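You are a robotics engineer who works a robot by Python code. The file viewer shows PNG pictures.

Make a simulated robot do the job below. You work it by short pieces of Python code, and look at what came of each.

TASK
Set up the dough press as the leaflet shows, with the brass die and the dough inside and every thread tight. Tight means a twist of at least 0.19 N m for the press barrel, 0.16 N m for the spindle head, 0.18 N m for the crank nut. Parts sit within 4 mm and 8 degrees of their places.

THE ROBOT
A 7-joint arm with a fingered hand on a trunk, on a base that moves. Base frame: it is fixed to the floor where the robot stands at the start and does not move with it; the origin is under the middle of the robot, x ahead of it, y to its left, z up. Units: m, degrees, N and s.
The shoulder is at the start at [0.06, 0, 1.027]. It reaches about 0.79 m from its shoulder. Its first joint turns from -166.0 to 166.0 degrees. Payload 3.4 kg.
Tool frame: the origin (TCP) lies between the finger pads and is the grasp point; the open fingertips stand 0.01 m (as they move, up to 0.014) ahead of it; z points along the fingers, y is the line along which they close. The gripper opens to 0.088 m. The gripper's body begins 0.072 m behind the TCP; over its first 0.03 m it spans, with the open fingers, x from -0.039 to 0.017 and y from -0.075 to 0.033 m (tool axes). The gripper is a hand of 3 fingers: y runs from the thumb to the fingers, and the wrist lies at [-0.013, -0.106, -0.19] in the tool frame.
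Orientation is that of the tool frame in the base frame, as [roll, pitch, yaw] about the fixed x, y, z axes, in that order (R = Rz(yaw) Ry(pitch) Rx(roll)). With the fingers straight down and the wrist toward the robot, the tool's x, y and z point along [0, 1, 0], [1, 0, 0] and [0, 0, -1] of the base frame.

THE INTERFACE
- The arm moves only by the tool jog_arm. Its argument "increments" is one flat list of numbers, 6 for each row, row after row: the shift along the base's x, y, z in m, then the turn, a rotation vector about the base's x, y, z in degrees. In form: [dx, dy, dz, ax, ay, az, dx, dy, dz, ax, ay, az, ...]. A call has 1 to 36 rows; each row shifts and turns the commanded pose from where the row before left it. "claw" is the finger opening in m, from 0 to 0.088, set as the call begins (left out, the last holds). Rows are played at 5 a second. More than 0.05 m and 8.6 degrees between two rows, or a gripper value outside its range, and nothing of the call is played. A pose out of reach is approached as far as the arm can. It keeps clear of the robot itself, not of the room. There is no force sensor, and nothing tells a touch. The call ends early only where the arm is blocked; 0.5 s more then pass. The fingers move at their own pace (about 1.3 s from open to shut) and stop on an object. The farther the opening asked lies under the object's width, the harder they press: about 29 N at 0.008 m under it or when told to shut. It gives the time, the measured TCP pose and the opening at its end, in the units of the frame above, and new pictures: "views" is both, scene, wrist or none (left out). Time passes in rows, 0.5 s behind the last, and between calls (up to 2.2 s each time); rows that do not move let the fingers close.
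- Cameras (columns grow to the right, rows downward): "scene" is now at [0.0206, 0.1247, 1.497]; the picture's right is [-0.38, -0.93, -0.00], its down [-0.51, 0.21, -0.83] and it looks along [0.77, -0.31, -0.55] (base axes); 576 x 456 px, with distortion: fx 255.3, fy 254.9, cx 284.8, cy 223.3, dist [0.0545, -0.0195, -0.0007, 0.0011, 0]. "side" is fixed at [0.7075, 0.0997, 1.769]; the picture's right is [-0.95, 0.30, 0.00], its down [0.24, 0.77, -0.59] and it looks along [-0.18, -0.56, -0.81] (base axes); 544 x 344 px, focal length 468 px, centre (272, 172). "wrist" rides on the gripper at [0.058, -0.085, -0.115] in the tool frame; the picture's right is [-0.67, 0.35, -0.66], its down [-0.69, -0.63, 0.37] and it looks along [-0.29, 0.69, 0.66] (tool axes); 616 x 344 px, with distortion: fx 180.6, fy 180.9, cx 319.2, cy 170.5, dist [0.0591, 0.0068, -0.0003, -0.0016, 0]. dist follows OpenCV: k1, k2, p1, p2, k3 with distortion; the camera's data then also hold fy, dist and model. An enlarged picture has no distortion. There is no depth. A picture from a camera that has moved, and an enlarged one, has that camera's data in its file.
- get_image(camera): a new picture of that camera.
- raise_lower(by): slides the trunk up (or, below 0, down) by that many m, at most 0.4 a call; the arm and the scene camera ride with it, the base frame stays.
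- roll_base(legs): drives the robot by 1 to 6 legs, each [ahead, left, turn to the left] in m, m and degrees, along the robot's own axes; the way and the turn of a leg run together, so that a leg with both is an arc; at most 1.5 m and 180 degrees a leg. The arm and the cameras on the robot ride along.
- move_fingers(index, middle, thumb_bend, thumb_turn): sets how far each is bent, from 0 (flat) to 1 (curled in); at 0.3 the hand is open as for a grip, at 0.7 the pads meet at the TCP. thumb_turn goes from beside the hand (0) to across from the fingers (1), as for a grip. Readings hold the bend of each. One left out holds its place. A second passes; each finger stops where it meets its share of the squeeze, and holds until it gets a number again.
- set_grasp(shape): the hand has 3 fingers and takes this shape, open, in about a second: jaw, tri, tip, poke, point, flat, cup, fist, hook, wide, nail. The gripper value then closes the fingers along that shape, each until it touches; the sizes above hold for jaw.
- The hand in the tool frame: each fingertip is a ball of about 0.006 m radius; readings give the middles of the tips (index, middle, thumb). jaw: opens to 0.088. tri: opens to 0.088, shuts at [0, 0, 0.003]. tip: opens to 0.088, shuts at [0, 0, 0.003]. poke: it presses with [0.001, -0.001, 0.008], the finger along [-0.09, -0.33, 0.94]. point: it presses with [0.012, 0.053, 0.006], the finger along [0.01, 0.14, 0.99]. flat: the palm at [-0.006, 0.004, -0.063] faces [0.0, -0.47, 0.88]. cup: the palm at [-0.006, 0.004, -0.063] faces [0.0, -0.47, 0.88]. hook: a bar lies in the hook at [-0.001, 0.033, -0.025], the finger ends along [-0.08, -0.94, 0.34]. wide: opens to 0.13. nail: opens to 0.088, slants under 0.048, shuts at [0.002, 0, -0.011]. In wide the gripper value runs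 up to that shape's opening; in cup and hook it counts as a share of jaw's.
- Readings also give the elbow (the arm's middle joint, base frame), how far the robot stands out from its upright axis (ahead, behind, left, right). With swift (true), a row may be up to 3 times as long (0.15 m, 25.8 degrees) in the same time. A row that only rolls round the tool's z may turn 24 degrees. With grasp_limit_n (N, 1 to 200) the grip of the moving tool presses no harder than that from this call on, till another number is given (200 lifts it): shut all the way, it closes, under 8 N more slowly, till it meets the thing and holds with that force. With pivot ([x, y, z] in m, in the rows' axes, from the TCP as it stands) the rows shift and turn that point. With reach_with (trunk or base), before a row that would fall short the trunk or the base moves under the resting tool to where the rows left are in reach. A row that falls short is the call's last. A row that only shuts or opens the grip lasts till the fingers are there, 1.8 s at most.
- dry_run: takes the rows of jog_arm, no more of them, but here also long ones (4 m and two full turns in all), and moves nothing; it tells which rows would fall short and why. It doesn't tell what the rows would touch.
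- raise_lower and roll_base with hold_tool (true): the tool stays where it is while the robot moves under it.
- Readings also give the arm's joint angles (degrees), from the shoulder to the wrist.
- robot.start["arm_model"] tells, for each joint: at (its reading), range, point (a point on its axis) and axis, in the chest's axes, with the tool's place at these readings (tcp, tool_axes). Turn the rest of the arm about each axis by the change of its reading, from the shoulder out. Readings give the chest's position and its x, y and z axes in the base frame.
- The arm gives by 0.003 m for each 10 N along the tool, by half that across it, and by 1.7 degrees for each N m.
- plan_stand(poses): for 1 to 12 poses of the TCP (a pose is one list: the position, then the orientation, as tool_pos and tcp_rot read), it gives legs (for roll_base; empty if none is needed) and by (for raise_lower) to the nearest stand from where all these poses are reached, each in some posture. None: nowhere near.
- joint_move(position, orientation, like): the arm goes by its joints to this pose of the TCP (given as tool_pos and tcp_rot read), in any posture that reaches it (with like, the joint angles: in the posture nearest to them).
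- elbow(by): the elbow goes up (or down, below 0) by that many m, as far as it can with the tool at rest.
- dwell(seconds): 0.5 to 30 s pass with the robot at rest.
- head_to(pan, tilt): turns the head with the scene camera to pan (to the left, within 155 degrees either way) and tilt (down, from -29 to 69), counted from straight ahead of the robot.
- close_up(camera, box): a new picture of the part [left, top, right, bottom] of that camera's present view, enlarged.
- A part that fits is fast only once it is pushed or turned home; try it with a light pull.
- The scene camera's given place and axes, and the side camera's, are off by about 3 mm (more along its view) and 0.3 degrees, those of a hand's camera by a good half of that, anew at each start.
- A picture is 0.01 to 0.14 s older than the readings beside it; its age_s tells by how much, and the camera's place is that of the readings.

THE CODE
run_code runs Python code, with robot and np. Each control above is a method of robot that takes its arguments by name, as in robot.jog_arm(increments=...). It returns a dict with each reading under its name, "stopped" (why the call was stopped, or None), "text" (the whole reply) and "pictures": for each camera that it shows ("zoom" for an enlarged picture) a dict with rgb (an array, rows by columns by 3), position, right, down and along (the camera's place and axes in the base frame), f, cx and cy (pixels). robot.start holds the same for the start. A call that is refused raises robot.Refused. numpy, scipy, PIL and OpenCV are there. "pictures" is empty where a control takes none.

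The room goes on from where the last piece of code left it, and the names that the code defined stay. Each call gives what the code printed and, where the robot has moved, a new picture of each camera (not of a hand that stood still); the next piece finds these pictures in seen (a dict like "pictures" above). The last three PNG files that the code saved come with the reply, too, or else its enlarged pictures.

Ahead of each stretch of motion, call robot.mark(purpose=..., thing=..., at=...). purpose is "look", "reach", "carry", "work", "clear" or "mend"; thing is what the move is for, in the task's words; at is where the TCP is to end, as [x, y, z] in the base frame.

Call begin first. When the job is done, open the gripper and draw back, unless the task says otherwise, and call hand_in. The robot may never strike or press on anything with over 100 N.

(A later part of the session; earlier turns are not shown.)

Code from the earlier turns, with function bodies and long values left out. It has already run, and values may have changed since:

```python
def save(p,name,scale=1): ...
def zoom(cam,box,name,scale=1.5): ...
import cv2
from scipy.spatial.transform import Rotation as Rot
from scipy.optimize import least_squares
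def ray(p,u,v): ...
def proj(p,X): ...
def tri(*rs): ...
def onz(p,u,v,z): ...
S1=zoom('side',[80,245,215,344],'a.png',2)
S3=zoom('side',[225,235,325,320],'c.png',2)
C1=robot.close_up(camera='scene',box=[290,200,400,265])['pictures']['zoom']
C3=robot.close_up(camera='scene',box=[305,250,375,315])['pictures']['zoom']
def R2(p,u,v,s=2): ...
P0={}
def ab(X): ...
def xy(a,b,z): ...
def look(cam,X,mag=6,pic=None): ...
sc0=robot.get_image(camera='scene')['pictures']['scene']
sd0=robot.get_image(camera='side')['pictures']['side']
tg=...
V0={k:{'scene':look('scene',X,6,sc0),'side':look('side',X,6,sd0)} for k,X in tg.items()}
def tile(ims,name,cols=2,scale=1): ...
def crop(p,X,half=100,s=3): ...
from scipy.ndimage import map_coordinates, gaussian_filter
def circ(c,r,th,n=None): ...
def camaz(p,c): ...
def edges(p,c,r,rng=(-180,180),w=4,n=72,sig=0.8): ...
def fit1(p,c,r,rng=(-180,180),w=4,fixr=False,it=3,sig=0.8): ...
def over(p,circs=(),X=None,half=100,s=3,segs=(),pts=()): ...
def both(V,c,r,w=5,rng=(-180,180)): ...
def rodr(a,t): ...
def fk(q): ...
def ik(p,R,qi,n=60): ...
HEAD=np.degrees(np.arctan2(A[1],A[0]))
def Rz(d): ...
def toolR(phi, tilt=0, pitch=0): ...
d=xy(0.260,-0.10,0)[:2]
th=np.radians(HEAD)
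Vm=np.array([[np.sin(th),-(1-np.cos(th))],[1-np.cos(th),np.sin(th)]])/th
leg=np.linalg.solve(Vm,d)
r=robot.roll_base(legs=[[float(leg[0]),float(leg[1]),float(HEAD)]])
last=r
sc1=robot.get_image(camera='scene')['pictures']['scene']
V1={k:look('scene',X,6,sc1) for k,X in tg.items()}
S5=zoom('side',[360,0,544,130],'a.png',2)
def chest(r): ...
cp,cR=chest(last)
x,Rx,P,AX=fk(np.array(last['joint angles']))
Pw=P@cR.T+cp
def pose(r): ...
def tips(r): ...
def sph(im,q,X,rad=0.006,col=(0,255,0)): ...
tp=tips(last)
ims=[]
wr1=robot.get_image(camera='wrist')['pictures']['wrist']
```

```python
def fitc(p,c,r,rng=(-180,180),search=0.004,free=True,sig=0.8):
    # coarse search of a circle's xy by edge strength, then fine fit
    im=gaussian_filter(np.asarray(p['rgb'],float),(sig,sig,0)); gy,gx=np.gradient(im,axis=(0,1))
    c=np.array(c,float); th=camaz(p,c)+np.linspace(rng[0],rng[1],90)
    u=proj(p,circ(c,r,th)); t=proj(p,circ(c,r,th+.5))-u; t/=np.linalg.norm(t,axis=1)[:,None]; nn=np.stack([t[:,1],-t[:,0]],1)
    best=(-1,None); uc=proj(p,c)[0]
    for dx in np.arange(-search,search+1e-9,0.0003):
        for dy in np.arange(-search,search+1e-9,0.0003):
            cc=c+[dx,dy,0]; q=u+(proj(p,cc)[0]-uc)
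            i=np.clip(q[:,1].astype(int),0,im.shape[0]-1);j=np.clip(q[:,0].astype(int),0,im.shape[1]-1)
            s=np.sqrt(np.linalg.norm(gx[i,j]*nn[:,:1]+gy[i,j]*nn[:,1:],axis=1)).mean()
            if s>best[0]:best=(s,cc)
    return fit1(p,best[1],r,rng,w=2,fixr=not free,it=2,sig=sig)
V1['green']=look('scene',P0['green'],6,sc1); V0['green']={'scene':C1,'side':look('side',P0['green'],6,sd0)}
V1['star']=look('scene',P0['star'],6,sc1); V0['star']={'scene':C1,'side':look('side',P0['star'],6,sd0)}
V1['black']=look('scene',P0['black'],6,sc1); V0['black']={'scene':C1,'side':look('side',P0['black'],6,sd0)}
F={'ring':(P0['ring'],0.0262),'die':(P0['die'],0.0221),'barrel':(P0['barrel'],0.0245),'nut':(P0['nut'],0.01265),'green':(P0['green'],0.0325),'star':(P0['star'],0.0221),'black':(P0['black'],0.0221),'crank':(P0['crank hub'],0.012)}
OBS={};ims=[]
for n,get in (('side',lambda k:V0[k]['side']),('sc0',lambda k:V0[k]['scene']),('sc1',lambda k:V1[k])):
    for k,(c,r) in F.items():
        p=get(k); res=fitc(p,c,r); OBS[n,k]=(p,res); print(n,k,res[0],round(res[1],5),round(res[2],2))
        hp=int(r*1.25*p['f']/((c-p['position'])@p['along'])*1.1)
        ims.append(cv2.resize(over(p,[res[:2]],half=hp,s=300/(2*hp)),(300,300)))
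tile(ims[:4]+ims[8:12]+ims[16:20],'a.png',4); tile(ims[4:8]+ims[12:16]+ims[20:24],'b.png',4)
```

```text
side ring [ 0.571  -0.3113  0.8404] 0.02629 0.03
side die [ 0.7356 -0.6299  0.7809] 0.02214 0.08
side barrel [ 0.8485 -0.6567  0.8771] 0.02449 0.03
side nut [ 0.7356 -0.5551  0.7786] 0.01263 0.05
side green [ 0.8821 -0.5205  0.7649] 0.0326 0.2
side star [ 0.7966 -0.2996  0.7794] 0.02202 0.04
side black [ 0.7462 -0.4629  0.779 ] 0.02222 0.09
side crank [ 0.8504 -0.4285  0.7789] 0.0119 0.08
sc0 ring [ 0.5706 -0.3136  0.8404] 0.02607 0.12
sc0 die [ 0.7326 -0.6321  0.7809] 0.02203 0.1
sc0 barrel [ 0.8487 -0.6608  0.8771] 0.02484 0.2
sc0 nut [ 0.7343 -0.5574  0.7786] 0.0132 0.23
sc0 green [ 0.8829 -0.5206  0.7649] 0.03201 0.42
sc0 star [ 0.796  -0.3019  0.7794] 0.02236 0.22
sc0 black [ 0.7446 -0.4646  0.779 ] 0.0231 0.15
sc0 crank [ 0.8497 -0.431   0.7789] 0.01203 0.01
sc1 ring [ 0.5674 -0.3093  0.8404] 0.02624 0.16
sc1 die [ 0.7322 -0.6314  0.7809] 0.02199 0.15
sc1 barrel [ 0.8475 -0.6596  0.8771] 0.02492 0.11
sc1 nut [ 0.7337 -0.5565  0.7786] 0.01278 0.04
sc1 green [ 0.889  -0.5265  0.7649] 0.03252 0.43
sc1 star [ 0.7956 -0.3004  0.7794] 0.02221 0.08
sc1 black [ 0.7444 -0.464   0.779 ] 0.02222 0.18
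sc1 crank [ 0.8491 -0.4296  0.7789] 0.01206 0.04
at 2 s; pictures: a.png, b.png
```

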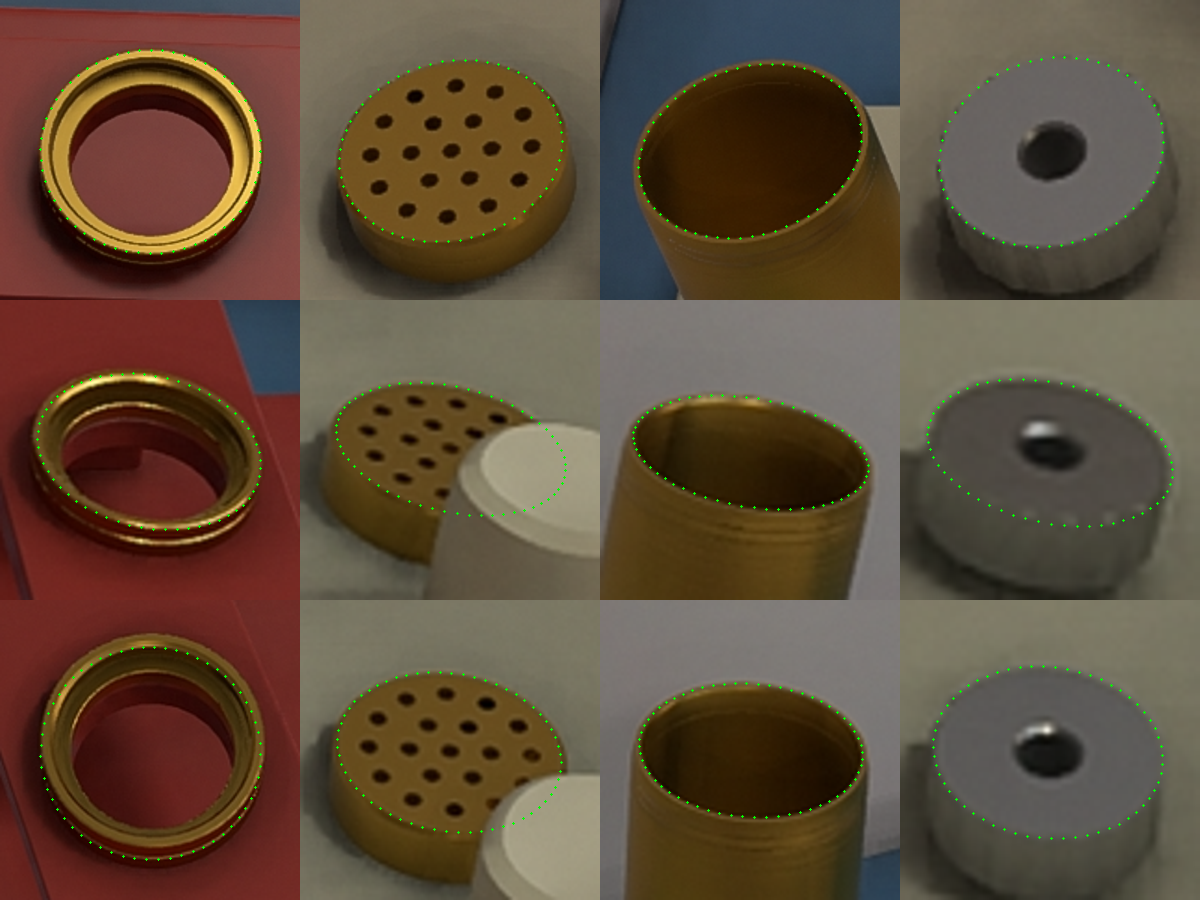

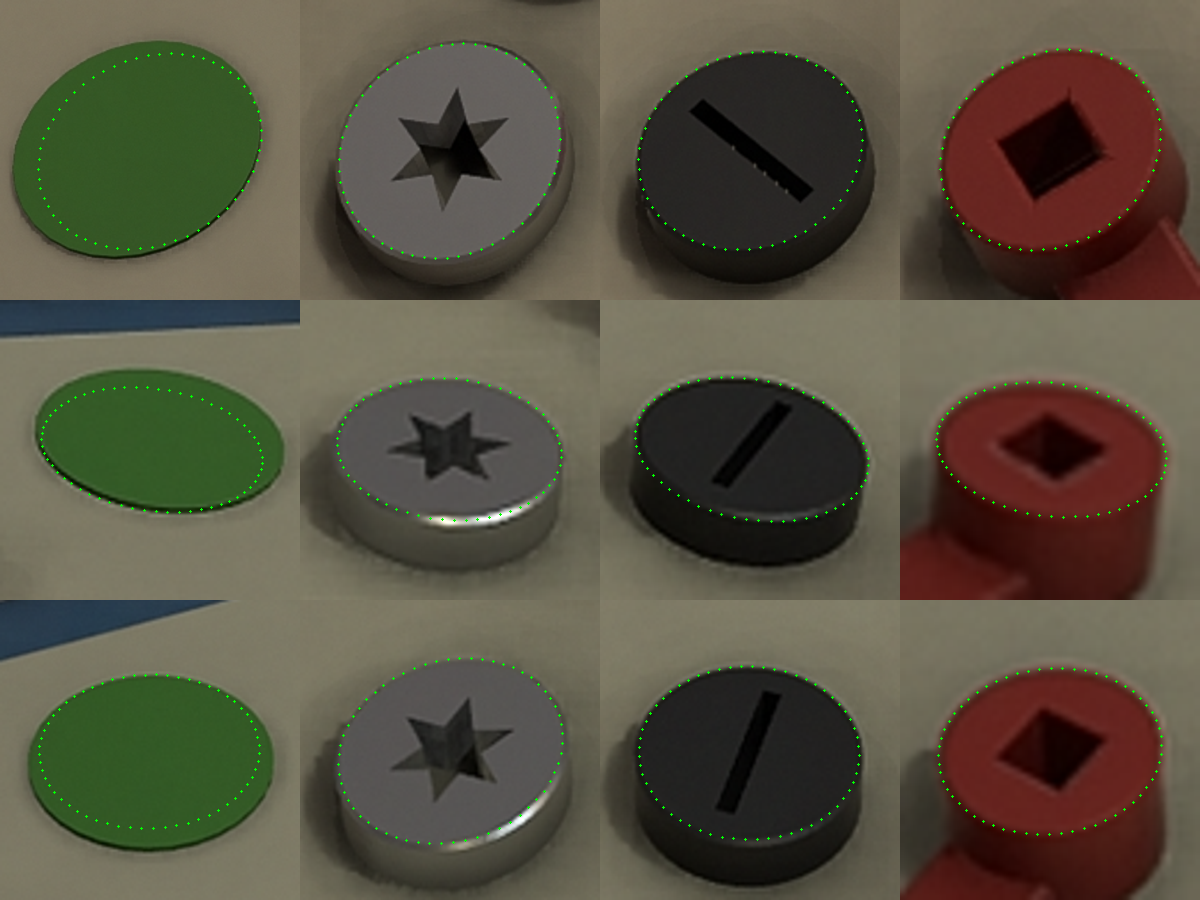

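```python
for n,get in (('side',lambda k:V0[k]['side']),('sc0',lambda k:V0[k]['scene']),('sc1',lambda k:V1[k])):
    OBS[n,'green']=(get('green'),fitc(get('green'),P0['green'],0.036)); print(OBS[n,'green'][1])
OBS['sc1','ring']=(V1['ring'],fit1(V1['ring'],[0.5695,-0.3115,0.8404],0.0262,rng=(80,280),w=3,fixr=True)); print(OBS['sc1','ring'][1])
# observations as normalised camera coordinates
def norm_obs(p,X): d=np.array(X)-p['position']; return np.array([d@p['right'],d@p['down']])/(d@p['along'])
def cam_of(p):
    M=np.stack([p['right'],p['down'],p['along']],1); return np.array(p['position']),Rot.from_matrix(M).as_matrix()
CAM={'side':cam_of(sd0),'sc0':cam_of(sc0),'sc1':cam_of(sc1)}
obs=[(n,k,norm_obs(p,res[0]),0.0003) for (n,k),(p,res) in OBS.items()]
def crop_obs(cam,pic,X,uv):
    z=look(cam,X,6,pic); q=crop(z,X,85,3); return np.array([(uv[0]-q['cx'])/q['f'],(uv[1]-q['cy'])/q['f']])
obs+=[('side','index',crop_obs('side',sd0,tp[:2].mean(0),(262,306)),0.0006),('side','thumb',crop_obs('side',sd0,tp[2],(250,263)),0.0006),
      ('sc1','index',crop_obs('scene',sc1,tp[:2].mean(0),(250,305)),0.0006),('sc1','thumb',crop_obs('scene',sc1,tp[2],(312,298)),0.0006)]
def px(p,u,v,s=2): return np.array([(u/s-p['cx'])/p['f'],(v/s-p['cy'])/p['f']])
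for k,(a,b) in {'mNL':((C1,80,762),(S1,936,637)),'mFL':((C1,12,384),(S1,45,642)),'tFL':((C3,392,144),(S3,254,355)),'tFR':((C3,635,138),(S3,273,123)),'tNL':((C3,505,562),(S3,831,375)),'tNR':((C3,778,551),(S3,829,141))}.items():
    obs+=[('sc0',k,px(*a),0.0007),('side',k,px(*b),0.0007)]
names=sorted({o[1] for o in obs}-{'index','thumb'})
def initpt(k): return tri(*[(CAM[n][0],CAM[n][1]@np.r_[o,1]/np.linalg.norm(np.r_[o,1])) for n,kk,o,s in obs if kk==k])[0]
X0=np.array([initpt(k) for k in names])
def adj(cam,d): return cam[0]+cam[1]@d[:3],cam[1]@Rot.from_rotvec(d[3:]).as_matrix()
sg=np.r_[[.003,.003,.005],[.005]*3]; sn=np.r_[[.0007]*3,[.001]*3]
def resid(x):
    cams={'side':adj(CAM['side'],x[:6]),'sc0':adj(CAM['sc0'],x[6:12]+x[12:18]),'sc1':adj(CAM['sc1'],x[6:12]+x[18:24])}
    P=dict(zip(names,x[27:].reshape(-1,3))); P['index']=tp[0]+x[24:27];P['thumb']=tp[2]+x[24:27]
    out=[x[:6]/sg,x[6:12]/sg,x[12:18]/sn,x[18:24]/sn,x[24:27]/.001]
    for n,k,o,s in obs:
        c=cams[n][1].T@(P[k]-cams[n][0]); out.append((c[:2]/c[2]-o)*c[2]/s)
    zs=[P[k][2] for k in('die','star','black')]; out.append(np.diff(zs)/.0002); out.append([(P['mNL'][2]-P['mFL'][2])/.0007]); out.append(np.diff([P[k][2] for k in('tFL','tFR','tNL','tNR')])/.0007)
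    return np.concatenate(out)
s=least_squares(resid,np.r_[np.zeros(27),X0.ravel()],loss='soft_l1',x_scale=.001)
print(s.x[:27].reshape(-1,3)*1000, np.sqrt(np.mean(s.fun**2)))
cov=np.linalg.inv(s.jac.T@s.jac)
PB=dict(zip(names,s.x[27:].reshape(-1,3)))
for i,k in enumerate(names): print(k,PB[k],ab(PB[k]),np.sqrt(np.diag(cov))[27+3*i:30+3*i]*1000)
COR={'side':s.x[:6].copy(),'scene':s.x[6:12]+s.x[18:24],'wrist':np.zeros(6)}
print(s.fun[27:].round(1))
```

```text
(array([ 0.886 , -0.5223,  0.7649]), np.float64(0.0364104016714086), 0.0764258120779758)
(array([ 0.8859, -0.5252,  0.7649]), np.float64(0.03707812206302996), 0.32857629974167996)
(array([ 0.8852, -0.524 ,  0.7649]), np.float64(0.03666543960805726), 0.1025677052611737)
(array([ 0.57  , -0.312 ,  0.8404]), 0.0262, 0.1657119837284761)
[[ 0.3381 -1.7654  0.556 ]
 [ 0.0164  0.2709  1.6003]
 [-0.3698  0.5627  3.0649]
 [ 2.6237 -1.0266 -0.6851]
 [ 0.0343 -0.1545  0.0533]
 [ 0.018   0.3886  0.0707]
 [-0.0545  0.1873 -0.0019]
 [ 0.0752 -0.4396 -0.0981]
 [-0.0449  0.0777  0.0274]] 0.35319782697826413
barrel [ 0.8464 -0.6549  0.8828] [ 1.0038 -0.3709  0.8828] [2.2611 2.7117 2.5348]
black [ 0.745  -0.4622  0.784 ] [ 0.8493 -0.2174  0.784 ] [1.9651 2.3025 2.5276]
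crank [ 0.8489 -0.4281  0.784 ] [ 0.9382 -0.1537  0.784 ] [2.2794 2.5251 2.7594]
die [ 0.7344 -0.63    0.7841] [ 0.8895 -0.3807  0.7841] [1.9965 2.5534 2.5223]
green [ 0.884  -0.521   0.7712] [ 0.9996 -0.2318  0.7712] [2.427  2.7524 2.8946]
mFL [ 1.0112 -0.3106  0.7694] [1.0578 0.0071 0.7694] [2.9904 2.9164 3.0995]
mNL [ 0.7538 -0.2301  0.7694] [0.7881 0.0066 0.7694] [2.1517 2.3326 3.0083]
nut [ 0.7344 -0.554   0.7837] [ 0.8667 -0.3081  0.7837] [1.9671 2.3997 2.499 ]
ring [ 0.5709 -0.3112  0.8451] [ 0.6379 -0.1256  0.8451] [1.5382 1.7966 2.0165]
star [ 0.7956 -0.2999  0.784 ] [ 0.8489 -0.0475  0.784 ] [2.1361 2.3062 2.5273]
tFL [ 0.653  -0.3044  0.8353] [ 0.7142 -0.0945  0.8353] [1.8103 2.051  2.2052]
tFR [ 0.6303 -0.3676  0.8354] [ 0.7115 -0.1616  0.8354] [1.7505 2.0518 2.1534]
tNL [ 0.5112 -0.2538  0.8358] [ 0.5638 -0.0887  0.8358] [1.5818 1.8185 2.0915]
tNR [ 0.4889 -0.3164  0.8361] [ 0.5613 -0.1551  0.8361] [1.5276 1.7825 2.1202]
[-0.4 -0.3 -0.2  0.2  0.  -1.  -0.1  0.2 -0.   0.1 -0.1 -0.   0.6  0.4
  0.2  0.4 -0.2 -0.4  0.2  0.6 -0.4  0.5  0.4 -0.3  0.  -0.1 -0.1  0.3
  0.6 -1.5 -0.   0.1  0.2  0.9 -0.  -0.2 -0.3 -0.  -0.1  0.3  0.1  0.
  0.1 -0.1 -0.3 -0.   0.2 -0.5  0.2 -0.4  0.   0.4  0.6  0.2 -0.7 -0.4
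  0.5 -0.2  0.1  0.5 -0.3  0.2 -0.1 -0.4 -0.2 -0.1  0.1 -0.2 -0.5 -0.4
  0.4 -0.5 -0.4  0.3 -0.1 -0.5  0.1  0.6 -0.5  0.1 -0.2 -0.3 -0.   0.1
  0.6  0.5]
at 2 s; pictures: 064_zoom.png, 065_zoom.png, 066_zoom.png
```

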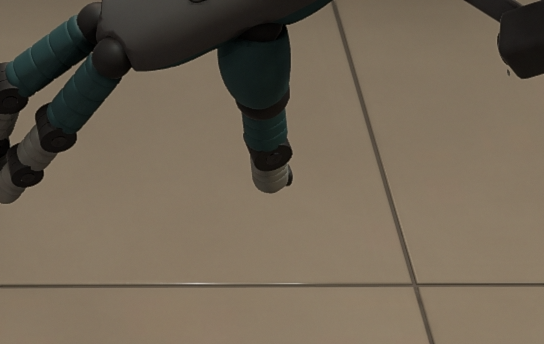

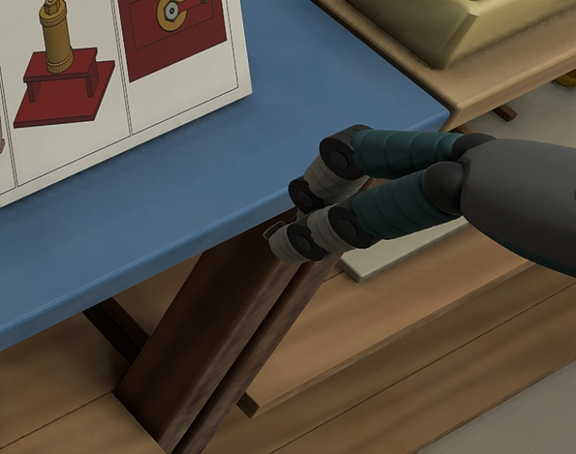

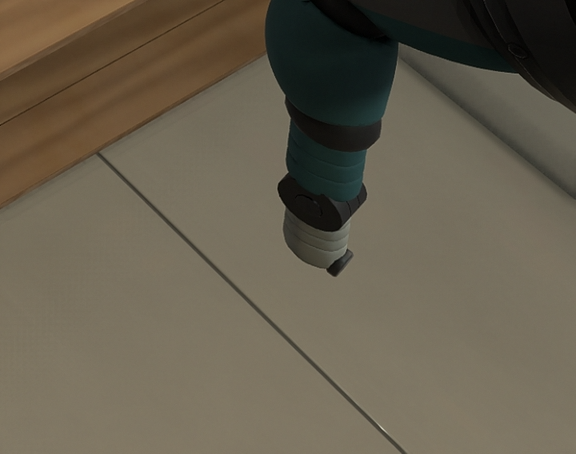

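```python
def fix(p,cam):
    q=dict(p); c,R=adj(cam_of(p),COR[cam]); q['position']=c;q['right'],q['down'],q['along']=R.T; return q
def fitz(p,cxy,z,r,rng=(-180,180),w=3,fixr=False):
    for k in range(3):
        e=edges(p,[cxy[0],cxy[1],z],r,rng,w if k==0 else 2)
        def f(x):
            X=np.array([onz(p,u,v,x[0]) for u,v in e])[:,:2]; return (np.linalg.norm(X-cxy[:2],axis=1)-(r if fixr else x[1]))*1000
        s=least_squares(f,[z,r],loss='cauchy',f_scale=.2,x_scale=.001); z=s.x[0]
        if not fixr:r=s.x[1]
    return z,r,float(np.median(abs(s.fun)))
FS={k:fix(V0[k]['side'],'side') for k in V0}; FC={k:fix(V1[k],'scene') for k in V1}
def prof(k,c,levels,half,s):
    return [over(p,[(np.r_[c[:2],z],r) for z,r in levels],X=np.r_[c[:2],np.mean([l[0] for l in levels])],half=half,s=s) for p in (FS[k],FC[k])]
c=PB['ring']
for z,r,rng in ((c[2]-.005,.019,(90,270)),(c[2],.0243,(90,270)),(c[2]-.010,.0262,(-70,70))): print('ring',fitz(FS['ring'],c,z,r,rng,w=5))
c=PB['die']; print('die bottom',fitz(FS['die'],c,c[2]-.0145,.0225,(-80,80),w=5))
c=PB['nut']; print('nut bottom',fitz(FS['nut'],c,c[2]-.0145,.013,(-80,80),w=5))
c=PB['barrel']; print('barrel out',fitz(FS['barrel'],c,c[2],.026,(100,260),w=3),'bottom',fitz(FS['barrel'],c,.7695,.0315,(-80,80),w=6))
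ims=prof('ring',PB['ring'],[(.8451,.0262),(.8451,.0243),(.840,.019),(.840,.023),(.8355,.0262)],90,3)+prof('die',PB['die'],[(.784,.0222),(.7695,.0225)],90,3)
tile(ims,'a.png')
tile(prof('barrel',PB['barrel'],[(.8828,.026),(.7695,.0315),(.7855,.0315),(.789,.026)],(130,170),3),'b.png')
```

```text
ring (np.float64(0.8398336379927328), np.float64(0.01966940820378514), 0.09260821220572792)
ring (np.float64(0.8449870592812154), np.float64(0.02430846657531059), 0.09579732379646697)
ring (np.float64(0.8393287287416009), np.float64(0.026580305309098277), 0.07766707726905575)
die bottom (np.float64(0.7704587327143219), np.float64(0.022799300223360297), 0.11841437551657515)
nut bottom (np.float64(0.7649903146295349), np.float64(0.010350395163357978), 0.16615781826608347)
barrel out (np.float64(0.8822655529306429), np.float64(0.02570258769679796), 0.039326959389230504) bottom (np.float64(0.7700988799545381), np.float64(0.029549554246725902), 0.2293030108946031)
at 2 s; pictures: a.png, b.png
```

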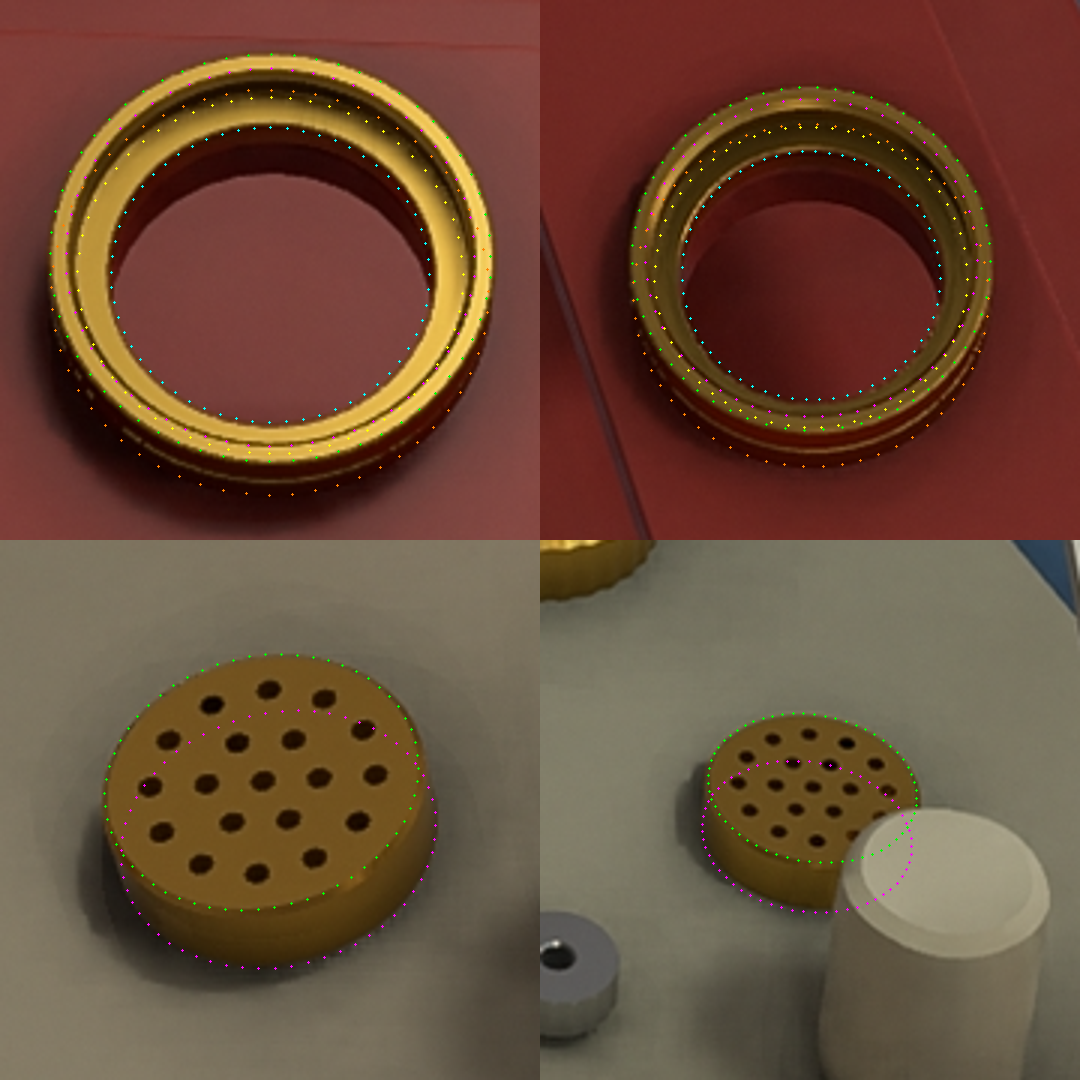

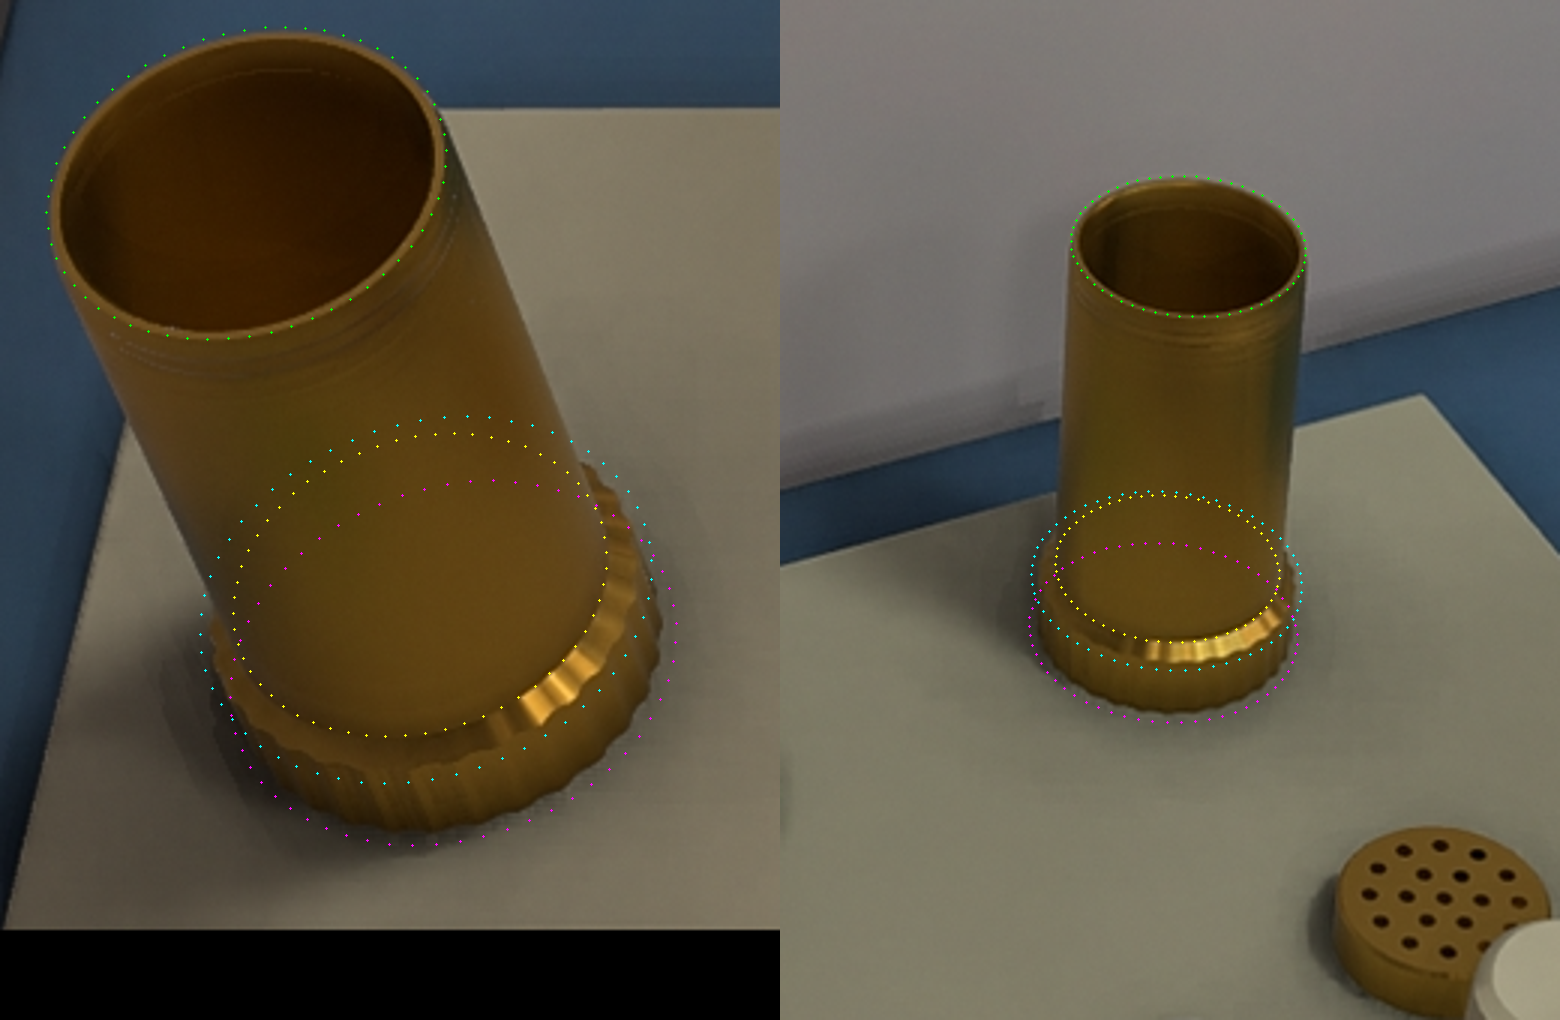

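```python
from scipy.interpolate import CubicSpline, PchipInterpolator
from scipy.spatial import cKDTree
MAT=0.770
# obstacle clouds
_l=[xy(.566+.151*t,b,.765+.27*t) for t in np.linspace(0,1,32) for b in np.arange(-.73,-.30,.01)]
_l+=[xy(a,b,z) for b in np.arange(-.66,-.37,.02) for a,z in zip(np.linspace(.76,.70,20),np.linspace(.765,1.0,20))]
LEAF=cKDTree(np.array(_l))
def cyl(c,r,z0,z1): return np.vstack([circ([c[0],c[1],z],rr,np.arange(0,360,15)) for z in np.linspace(z0,z1,max(2,int((z1-z0)/.005)+1)) for rr in (r,r/2)])
def body(q,cp,cR):
    x,R,P,AX=fk(q); x=cR@x+cp;R=cR@R;P=P@cR.T+cp
    S=[(P[1]+(P[3]-P[1])*t,.055) for t in np.linspace(0,1,6)]+[(P[3]+(P[4]-P[3])*t,.048) for t in(.5,1)]+[(P[4]+(P[5]-P[4])*t,.038) for t in np.linspace(0,1,10)]+[(P[5],.045)]
    S+=[(P[5]+(P[6]-P[5])*t,.04) for t in(.5,1,1.4)]+[(x+R@np.array([.058,-.085,-.115])+R@np.array([.004,-.01,-.01]),.025)]
    S+=[(x+R@np.array(v),r) for v,r in (([-.005,-.02,-.09],.03),([-.005,.01,-.07],.025),([0,.045,-.03],.02),([0,-.045,-.05],.016),([0,.045,0],.014),([0,-.045,0],.012))]
    return np.array([s[0] for s in S]),np.array([s[1] for s in S])
def clear(q,r=None,tree=None):
    cp,cR=chest(r or last); C,rad=body(q,cp,cR); d=(tree or LEAF).query(C)[0]-rad; return float(d.min()),int(d.argmin())
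# pose = [a,b,z,phi,tilt,pitch] in table axes
def PR(w): return xy(*w[:3]),toolR(*w[3:])
def spline(ws,vmax=0.04,wmax=7.5,ease=2):
    ws=np.array(ws,float); seg=np.diff(ws,axis=0)
    L=np.maximum(np.linalg.norm(seg[:,:3],axis=1)/vmax,np.linalg.norm(seg[:,3:],axis=1)/wmax); t=np.r_[0,np.cumsum(np.maximum(L,1e-3))]
    f=PchipInterpolator(t,ws); tt=np.linspace(0,t[-1],600); W=f(tt); d=np.diff(W,axis=0)
    s=np.r_[0,np.cumsum(np.maximum(np.linalg.norm(d[:,:3],axis=1)/vmax,np.linalg.norm(d[:,3:],axis=1)/wmax))]
    n=int(np.ceil(s[-1]+ease)); n=max(n,2)
    v=np.minimum(1,np.minimum(np.arange(1,n+1),np.arange(n,0,-1))/(ease+1.)); u=np.cumsum(v)/v.sum()*s[-1]
    return f(np.interp(u,s,tt))
def rows_of(W,w0):
    p,R=PR(w0);out=[]
    for w in W:
        p2,R2_=PR(w); out.append(np.r_[p2-p,Rot.from_matrix(R2_@R.T).as_rotvec(degrees=True)]); p,R=p2,R2_
    return np.array(out)
def flat(rows): return [round(float(v),6) for v in np.ravel(rows)]
def sim(W,q=None,show=True):
    q=np.array(last['joint angles']) if q is None else q; cp,cR=chest(last); out=[]
    for w in W:
        p,R=PR(w); q,e=ik(cR.T@(p-cp),cR.T@R,q); out.append(q)
        if show: print(np.round(w,3),q.round(0),round(e,4),np.round(clear(q),3),ab(cR@fk(q)[2][3]+cp).round(2))
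    return out
def meas(r):
    p,R=pose(r); M=toolR(0).T@R; e=Rot.from_matrix(M).as_euler('ZYX',degrees=True)
    return np.r_[ab(p),-e[0],e[1],e[2]]
CMD=meas(last); print(CMD)
ws=[CMD,[.50,-.22,1.04,-25,0,0],[.70,-.17,1.00,-65,0,0],[.85,-.26,.90,-80,0,0],[.8895,-.381,.83,-80,0,0]]
W=spline(ws); rows=rows_of(W,CMD); print(len(W))
_=sim(W)
print(robot.dry_run(increments=flat(rows))['text'])
```

```text
[ 0.3751 -0.433   1.0161  0.2566  0.1    -0.1   ]
23
[ 0.378 -0.42   1.019 -0.362  0.093 -0.093] [  2. -23. -84. 111.  15.  69. -91.] 0.0 [ 0.235 27.   ] [ 0.22 -0.13  1.27]
[ 0.385 -0.395  1.023 -1.782  0.08  -0.08 ] [ 17. -23. -69. 117.  16.  68. -89.] 0.0 [ 0.231 27.   ] [ 0.22 -0.1   1.27]
[ 0.398 -0.358  1.029 -4.388  0.061 -0.061] [ 30. -31. -52. 125.  13.  66. -80.] 0.0 [ 0.223 27.   ] [ 0.21 -0.06  1.26]
[ 0.414 -0.323  1.034 -7.605  0.042 -0.042] [ 38. -38. -40. 132.  11.  63. -71.] 0.0 [ 0.211 27.   ] [ 0.2  -0.03  1.25]
[  0.433  -0.288   1.037 -11.516   0.025  -0.025] [ 43. -45. -29. 139.  12.  62. -60.] 0.0 [ 0.197 27.   ] [0.19 0.   1.23]
[  0.457  -0.257   1.039 -16.257   0.01   -0.01 ] [ 47. -51. -17. 144.  14.  60. -49.] 0.0 [ 0.182 27.   ] [0.19 0.03 1.22]
[  0.485  -0.229   1.04  -22.042   0.001  -0.001] [ 49. -55.  -5. 147.  17.  57. -37.] 0.0 [ 0.166 27.   ] [0.19 0.05 1.2 ]
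[  0.519  -0.211   1.039 -29.087   0.      0.   ] [ 52. -55.   9. 146.  20.  53. -23.] 0.0 [ 0.146 27.   ] [0.21 0.06 1.21]
[  0.553  -0.198   1.035 -36.504   0.      0.   ] [ 56. -52.  22. 144.  23.  50.  -9.] 0.0 [ 0.126 27.   ] [0.23 0.06 1.21]
[  0.587  -0.187   1.029 -43.92    0.      0.   ] [ 63. -49.  35. 140.  23.  48.   4.] 0.0 [ 0.109 27.   ] [0.26 0.07 1.22]
[  0.622  -0.179   1.021 -51.336   0.      0.   ] [ 72. -47.  49. 134.  23.  47.  18.] 0.0 [ 0.095 27.   ] [0.29 0.07 1.22]
[  0.66   -0.173   1.012 -58.613   0.      0.   ] [ 83. -45.  63. 126.  22.  48.  30.] 0.0 [ 0.084 25.   ] [0.33 0.08 1.22]
[  0.698  -0.17    1.001 -64.683   0.      0.   ] [ 96. -46.  76. 117.  22.  50.  40.] 0.0 [ 0.079 25.   ] [0.37 0.08 1.21]
[  0.734  -0.175   0.986 -69.205   0.      0.   ] [108. -48.  86. 108.  23.  52.  46.] 0.0 [ 0.08 25.  ] [0.41 0.07 1.2 ]
[  0.766  -0.189   0.968 -73.021   0.      0.   ] [120. -52.  94.  99.  25.  54.  50.] 0.0 [ 0.087 25.   ] [0.45 0.06 1.19]
[  0.796  -0.207   0.949 -76.155   0.      0.   ] [130. -56. 100.  91.  27.  55.  53.] 0.0 [ 0.096 24.   ] [0.49 0.05 1.17]
[  0.822  -0.228   0.928 -78.544   0.      0.   ] [139. -61. 105.  82.  29.  57.  55.] 0.0 [ 0.105 24.   ] [0.52 0.03 1.15]
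[  0.844  -0.252   0.907 -79.903   0.      0.   ] [148. -65. 108.  73.  30.  57.  56.] 0.0 [ 0.108 21.   ] [0.54 0.   1.13]
[  0.862  -0.28    0.885 -80.      0.      0.   ] [156. -69. 111.  65.  32.  57.  56.] 0.0 [ 0.109 21.   ] [ 0.56 -0.03  1.11]
[  0.875  -0.312   0.865 -80.      0.      0.   ] [164. -74. 113.  57.  33.  57.  56.] 0.0 [ 0.111 20.   ] [ 0.57 -0.06  1.09]
[  0.884  -0.346   0.847 -80.      0.      0.   ] [164. -84.  99.  48.  52.  61.  51.] 0.0601 [ 0.138 14.   ] [ 0.58 -0.06  1.05]
[  0.888  -0.369   0.836 -80.      0.      0.   ] [164. -84. 100.  45.  52.  60.  51.] 0.1086 [ 0.151 14.   ] [ 0.58 -0.06  1.05]
[  0.89   -0.381   0.83  -80.      0.      0.   ] [164. -84. 101.  44.  52.  59.  50.] 0.1295 [ 0.155 14.   ] [ 0.58 -0.06  1.05]
would fall short: row 7, 8 (row 7: joint 3, 4, 6 at its end (1 is at the shoulder); short by 0.026 m and 4.0 degrees; another posture of the arm reaches the last pose; with reach_with the robot looks for a place from which the rows are in reach)
fingertips at the last pose, as now bent (base frame): [[0.733, -0.679, 0.829], [0.719, -0.678, 0.828], [0.742, -0.58, 0.83]]
at 2 s; pictures: scene, wrist, side
```

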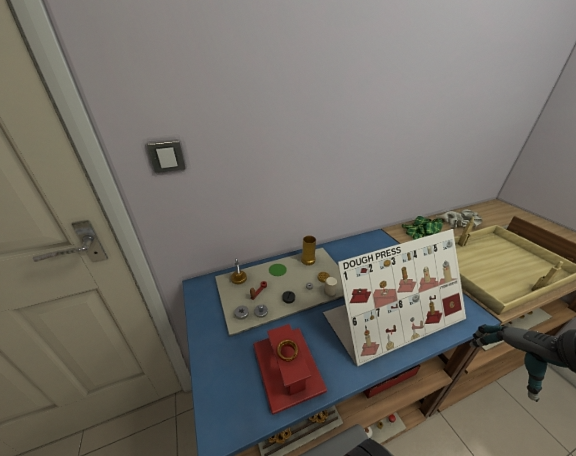

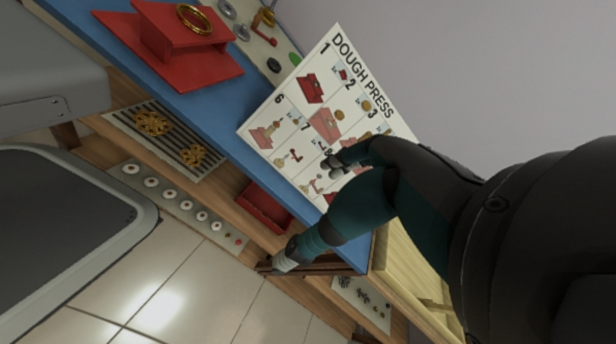

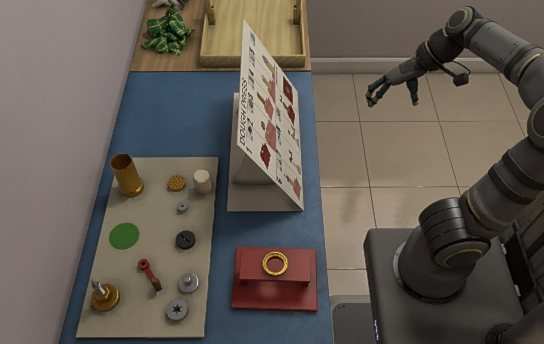

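```python
ws=[CMD,[.54,-.35,1.05,0,0,0],[.67,-.22,1.05,-15,0,0],[.78,-.19,0.99,-55,0,0],[.865,-.27,.90,-80,0,0],[.8895,-.381,.83,-80,0,0]]
W=spline(ws); rows=rows_of(W,CMD); print(len(W))
_=sim(W)
d=robot.dry_run(increments=flat(rows)); print(d)
```

```text
25
[ 0.387 -0.429  1.019  0.255  0.09  -0.09 ] [ -4. -23. -88. 109.  15.  69. -89.] 0.0 [ 0.227 27.   ] [ 0.22 -0.14  1.27]
[ 0.41  -0.42   1.026  0.246  0.071 -0.071] [ -1. -21. -82. 110.  17.  68. -87.] 0.0 [ 0.21 27.  ] [ 0.23 -0.14  1.27]
[ 0.444 -0.406  1.035  0.216  0.044 -0.044] [  4. -20. -72. 113.  19.  66. -83.] 0.0 [ 0.185 27.   ] [ 0.24 -0.13  1.28]
[ 0.478 -0.388  1.043  0.163  0.021 -0.021] [  8. -20. -62. 114.  19.  63. -77.] 0.0 [ 0.159 27.   ] [ 0.24 -0.12  1.28]
[ 0.511 -0.369  1.048  0.088  0.005 -0.005] [  9. -20. -55. 116.  19.  60. -71.] 0.0 [ 0.133 27.   ] [ 0.25 -0.12  1.28]
[ 0.543 -0.348  1.05  -0.021  0.     0.   ] [  9. -20. -48. 118.  19.  56. -65.] 0.0 [ 0.106 27.   ] [ 0.25 -0.11  1.28]
[ 0.571 -0.322  1.05  -1.16   0.     0.   ] [  9. -21. -40. 120.  17.  52. -57.] 0.0 [ 0.081 27.   ] [ 0.25 -0.11  1.28]
[ 0.597 -0.293  1.05  -3.468  0.     0.   ] [ 10. -22. -32. 123.  15.  48. -47.] 0.0 [ 0.06 27.  ] [ 0.25 -0.11  1.28]
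[ 0.622 -0.263  1.05  -6.682  0.     0.   ] [ 11. -22. -23. 124.  12.  44. -35.] 0.0 [ 0.052 27.   ] [ 0.25 -0.1   1.28]
[  0.648  -0.235   1.05  -10.95    0.      0.   ] [ 13. -20. -14. 124.   8.  40. -21.] 0.0 [ 0.058 27.   ] [ 0.26 -0.09  1.28]
[  0.68   -0.216   1.049 -17.143   0.      0.   ] [ 17. -16.  -4. 121.   2.  38.  -4.] 0.0 [ 0.068 27.   ] [ 0.28 -0.09  1.29]
[  0.704  -0.206   1.043 -24.368   0.      0.   ] [ 20. -11.   5. 118.  -8.  37.  14.] 0.0 [ 0.076 27.   ] [ 0.31 -0.09  1.29]
[  0.722  -0.2     1.033 -31.594   0.      0.   ] [ 23.  -7.  12. 115. -18.  38.  32.] 0.0 [ 0.081 25.   ] [ 0.33 -0.09  1.29]
[  0.739  -0.195   1.021 -38.82    0.      0.   ] [ 23.  -2.  16. 112. -29.  40.  49.] 0.0 [ 0.085 25.   ] [ 0.35 -0.1   1.29]
[  0.756  -0.192   1.008 -46.046   0.      0.   ] [ 22.   4.  19. 108. -37.  45.  64.] 0.0 [ 0.091 25.   ] [ 0.37 -0.11  1.28]
[  0.775  -0.19    0.994 -53.271   0.      0.   ] [ 20.  11.  19. 103. -44.  50.  76.] 0.0 [ 0.1 25. ] [ 0.4  -0.12  1.28]
[  0.797  -0.195   0.977 -60.497   0.      0.   ] [ 17.  19.  19.  96. -48.  55.  85.] 0.0 [ 0.107 24.   ] [ 0.44 -0.12  1.26]
[  0.818  -0.209   0.957 -67.723   0.      0.   ] [ 15.  28.  17.  87. -50.  60.  91.] 0.0 [ 0.11 24.  ] [ 0.47 -0.13  1.24]
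[  0.84   -0.231   0.935 -74.53    0.      0.   ] [ 14.  37.  15.  78. -50.  63.  94.] 0.0 [ 0.116 21.   ] [ 0.5  -0.13  1.22]
[  0.858  -0.256   0.912 -79.153   0.      0.   ] [ 14.  45.  13.  68. -50.  65.  95.] 0.0 [ 0.115 21.   ] [ 0.52 -0.14  1.19]
[  0.871  -0.284   0.889 -80.      0.      0.   ] [ 16.  52.  12.  61. -50.  64.  92.] 0.0 [ 0.114 21.   ] [ 0.54 -0.15  1.16]
[  0.88   -0.314   0.867 -80.      0.      0.   ] [ 18.  58.  12.  54. -51.  63.  89.] 0.0 [ 0.093 13.   ] [ 0.55 -0.17  1.14]
[  0.887  -0.347   0.848 -80.      0.      0.   ] [ 20.  65.  11.  45. -50.  62.  85.] 0.0 [ 0.063 12.   ] [ 0.56 -0.18  1.11]
[  0.889  -0.37    0.836 -80.      0.      0.   ] [ 22.  70.  12.  37. -50.  62.  81.] 0.0 [ 0.043 12.   ] [ 0.56 -0.19  1.08]
[  0.89   -0.381   0.83  -80.      0.      0.   ] [ 22.  73.  12.  33. -50.  62.  79.] 0.0 [ 0.033 12.   ] [ 0.56 -0.19  1.07]
{'stopped': None, 'text': 'every row is in reach\nfingertips at the last pose, as now bent (base frame): [[0.733, -0.68, 0.829], [0.719, -0.679, 0.828], [0.742, -0.581, 0.83]]', 'every row is in reach': '', 'fingertips at the last pose, as now bent (base frame)': [[0.733, -0.68, 0.829], [0.719, -0.679, 0.828], [0.742, -0.581, 0.83]], 'pictures': {}}
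at 2 s; pictures: scene, wrist, side
```

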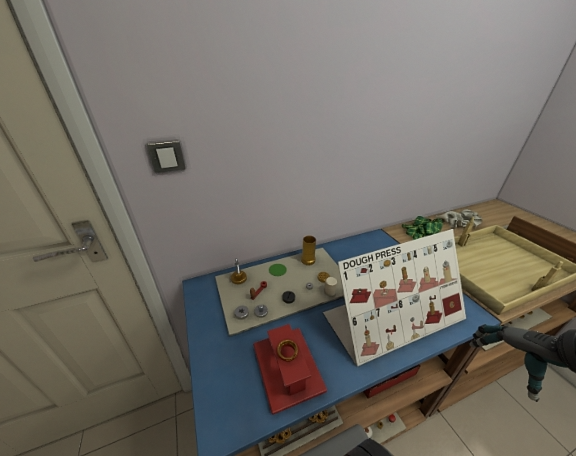

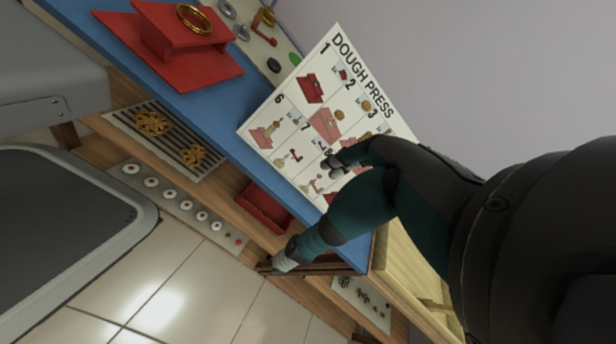

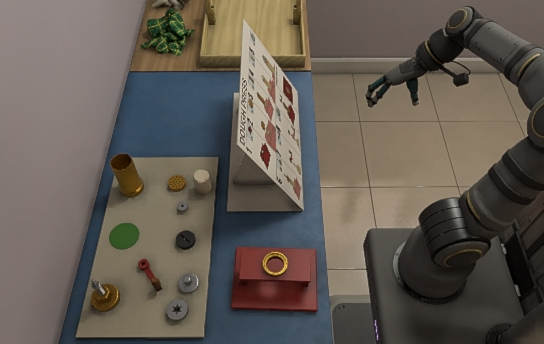

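```python
LOG=[]
def report(r):
    m=meas(r); q=np.array(r['joint angles'])
    print('t',r['time'],'stopped',r['stopped'],'\n meas',m,'\n err mm/deg',np.r_[(m[:3]-CMD[:3])*1000,(m[3:]-CMD[3:]+180)%360-180].round(2),'\n width',r['width'],'bend',r['bend'],'tips',r['fingertips'],'\n q',q,'elbow',ab(np.array(r['elbow'])).round(3),'leaflet gap',np.round(clear(q,r),3),'chest z',r['chest position'][2])
def play(W,quiet=False,**kw):
    global CMD,last
    W=np.atleast_2d(np.array(W,float)); rows=rows_of(W,CMD)
    r=robot.jog_arm(increments=flat(rows),**kw); CMD=W[-1].copy(); last=r; LOG.append((CMD.copy(),r))
    if not quiet or r['stopped']: report(r)
    if r['stopped']: print(r['text'])
    return r
def go(*ws,vmax=0.04,wmax=7.5,ease=2,**kw): return play(spline([CMD,*ws],vmax,wmax,ease),**kw)
def mark(purpose,thing,w): robot.mark(purpose=purpose,thing=thing,at=[round(float(v),4) for v in xy(*w[:3])])
mark('reach','brass die',[.8895,-.381,.787])
r=go([.54,-.35,1.05,0,0,0],[.67,-.22,1.05,-15,0,0],[.78,-.19,0.99,-55,0,0],[.86,-.26,.905,-78,0,0],[.886,-.345,.845,-80,0,0],claw=0.066)
print(r['text'])
```

```text
t 7.6 stopped None 
 meas [  0.887   -0.3447   0.8454 -80.0434  -0.1     -0.2   ] 
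 err mm/deg [ 1.05  0.33  0.4  -0.04 -0.1  -0.2 ] 
 width 0.067 bend [0.4, 0.4, 0.39, 0.99] tips [[0.0049, 0.0395, 0.0029], [-0.0091, 0.0395, 0.0034], [-0.0004, -0.0381, 0.0032]] 
 q [ 17.4  64.7   5.9  45.1 -45.3  60.9  84.3] elbow [ 0.56  -0.17   1.106] leaflet gap [ 0.067 12.   ] chest z 1.0264
time: 7.6
tool_pos: [0.7428, -0.5949, 0.8454]
tcp_rot: [179.8, 0.1, -7.5]
width: 0.067
shape: jaw
bend: [0.4, 0.4, 0.39, 0.99]
fingertips: [[0.0049, 0.0395, 0.0029], [-0.0091, 0.0395, 0.0034], [-0.0004, -0.0381, 0.0032]]
joint angles: [17.4, 64.7, 5.9, 45.1, -45.3, 60.9, 84.3]
elbow: [0.4827, -0.3304, 1.1061]
joints allow a turn about the tool's z of: [10.0, -110.0]
trunk travel left (down, up): [-0.5, 0.09]
robot x, y, heading: [0.2193, -0.1725, -17.4]
stands out: [0.685, 0.27, 0.261, 0.308]
chest position: [0.2185, -0.1747, 1.0264]
chest axes: [[0.9547, -0.2975, -0.0002], [0.2975, 0.9547, -0.0002], [0.0002, 0.0001, 1.0]]
head pan, tilt: [-22.1, 33.5]
at 8 s; pictures: scene, wrist, side
```

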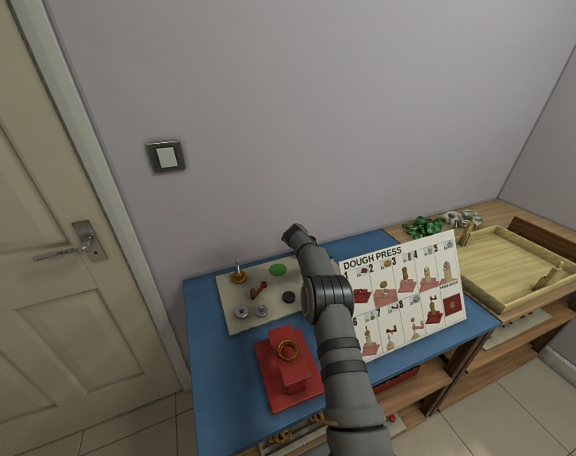

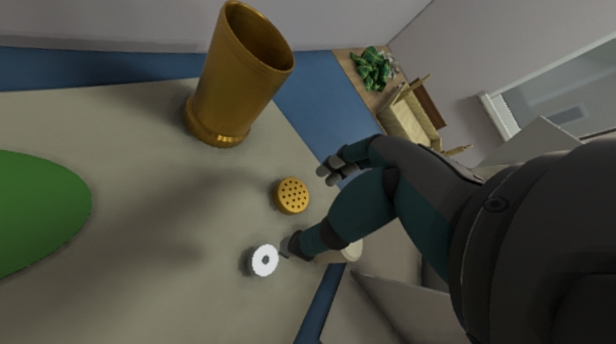

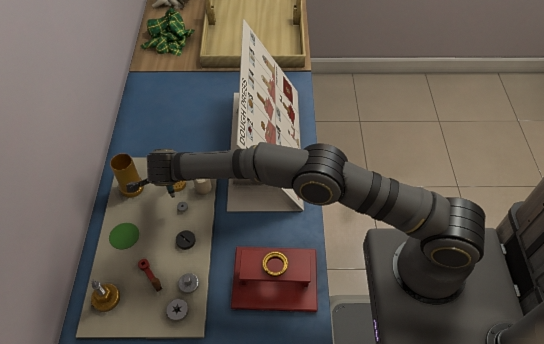

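```python
wr2=robot.get_image(camera='wrist')['pictures']['wrist']; r2=last
tp2=tips(last)
WZ={k:look('wrist',PB[k],m,wr2) for k,m in (('die',5),('nut',6),('barrel',2.5))}
WZ['f']=look('wrist',tp2[:2].mean(0),6,wr2); WZ['t']=look('wrist',tp2[2],6,wr2)
ims=[]
for k in ('die','nut','barrel'):
    p=WZ[k]; res=fitc(p,PB[k],F[k][1],search=0.006); OBS['wr2',k]=(p,res); print(k,res,(res[0]-PB[k])*1000)
    ims.append(over(p,[res[:2],(PB[k],F[k][1])],half=150,s=1.7))
QF=crop(WZ['f'],tp2[:2].mean(0),150,1.7); QT=crop(WZ['t'],tp2[2],150,1.7)
for q in (QF,QT): ims.append(sph(np.ascontiguousarray(q['rgb']).copy(),q,tp2))
tile(ims,'a.png',3)
p,R=pose(last); c,Rc=cam_of(wr2); print(R.T@(c-p),R.T@Rc)
```

```text
die (array([ 0.7322, -0.6348,  0.7841]), np.float64(0.021880599118819413), 0.01760051515081046) [-2.1743 -4.7839  0.    ]
nut (array([ 0.7322, -0.5585,  0.7837]), np.float64(0.012703290094735207), 0.07523204986121211) [-2.2245 -4.4911  0.    ]
barrel (array([ 0.8438, -0.6591,  0.8828]), np.float64(0.024401576216766703), 0.07904207856237674) [-2.5968 -4.1784  0.    ]
[ 0.0574 -0.0841 -0.1152] [[-0.6702 -0.6857 -0.2839]
 [ 0.3503 -0.6295  0.6936]
 [-0.6543  0.3654  0.6621]]
at 8 s; pictures: a.png
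```

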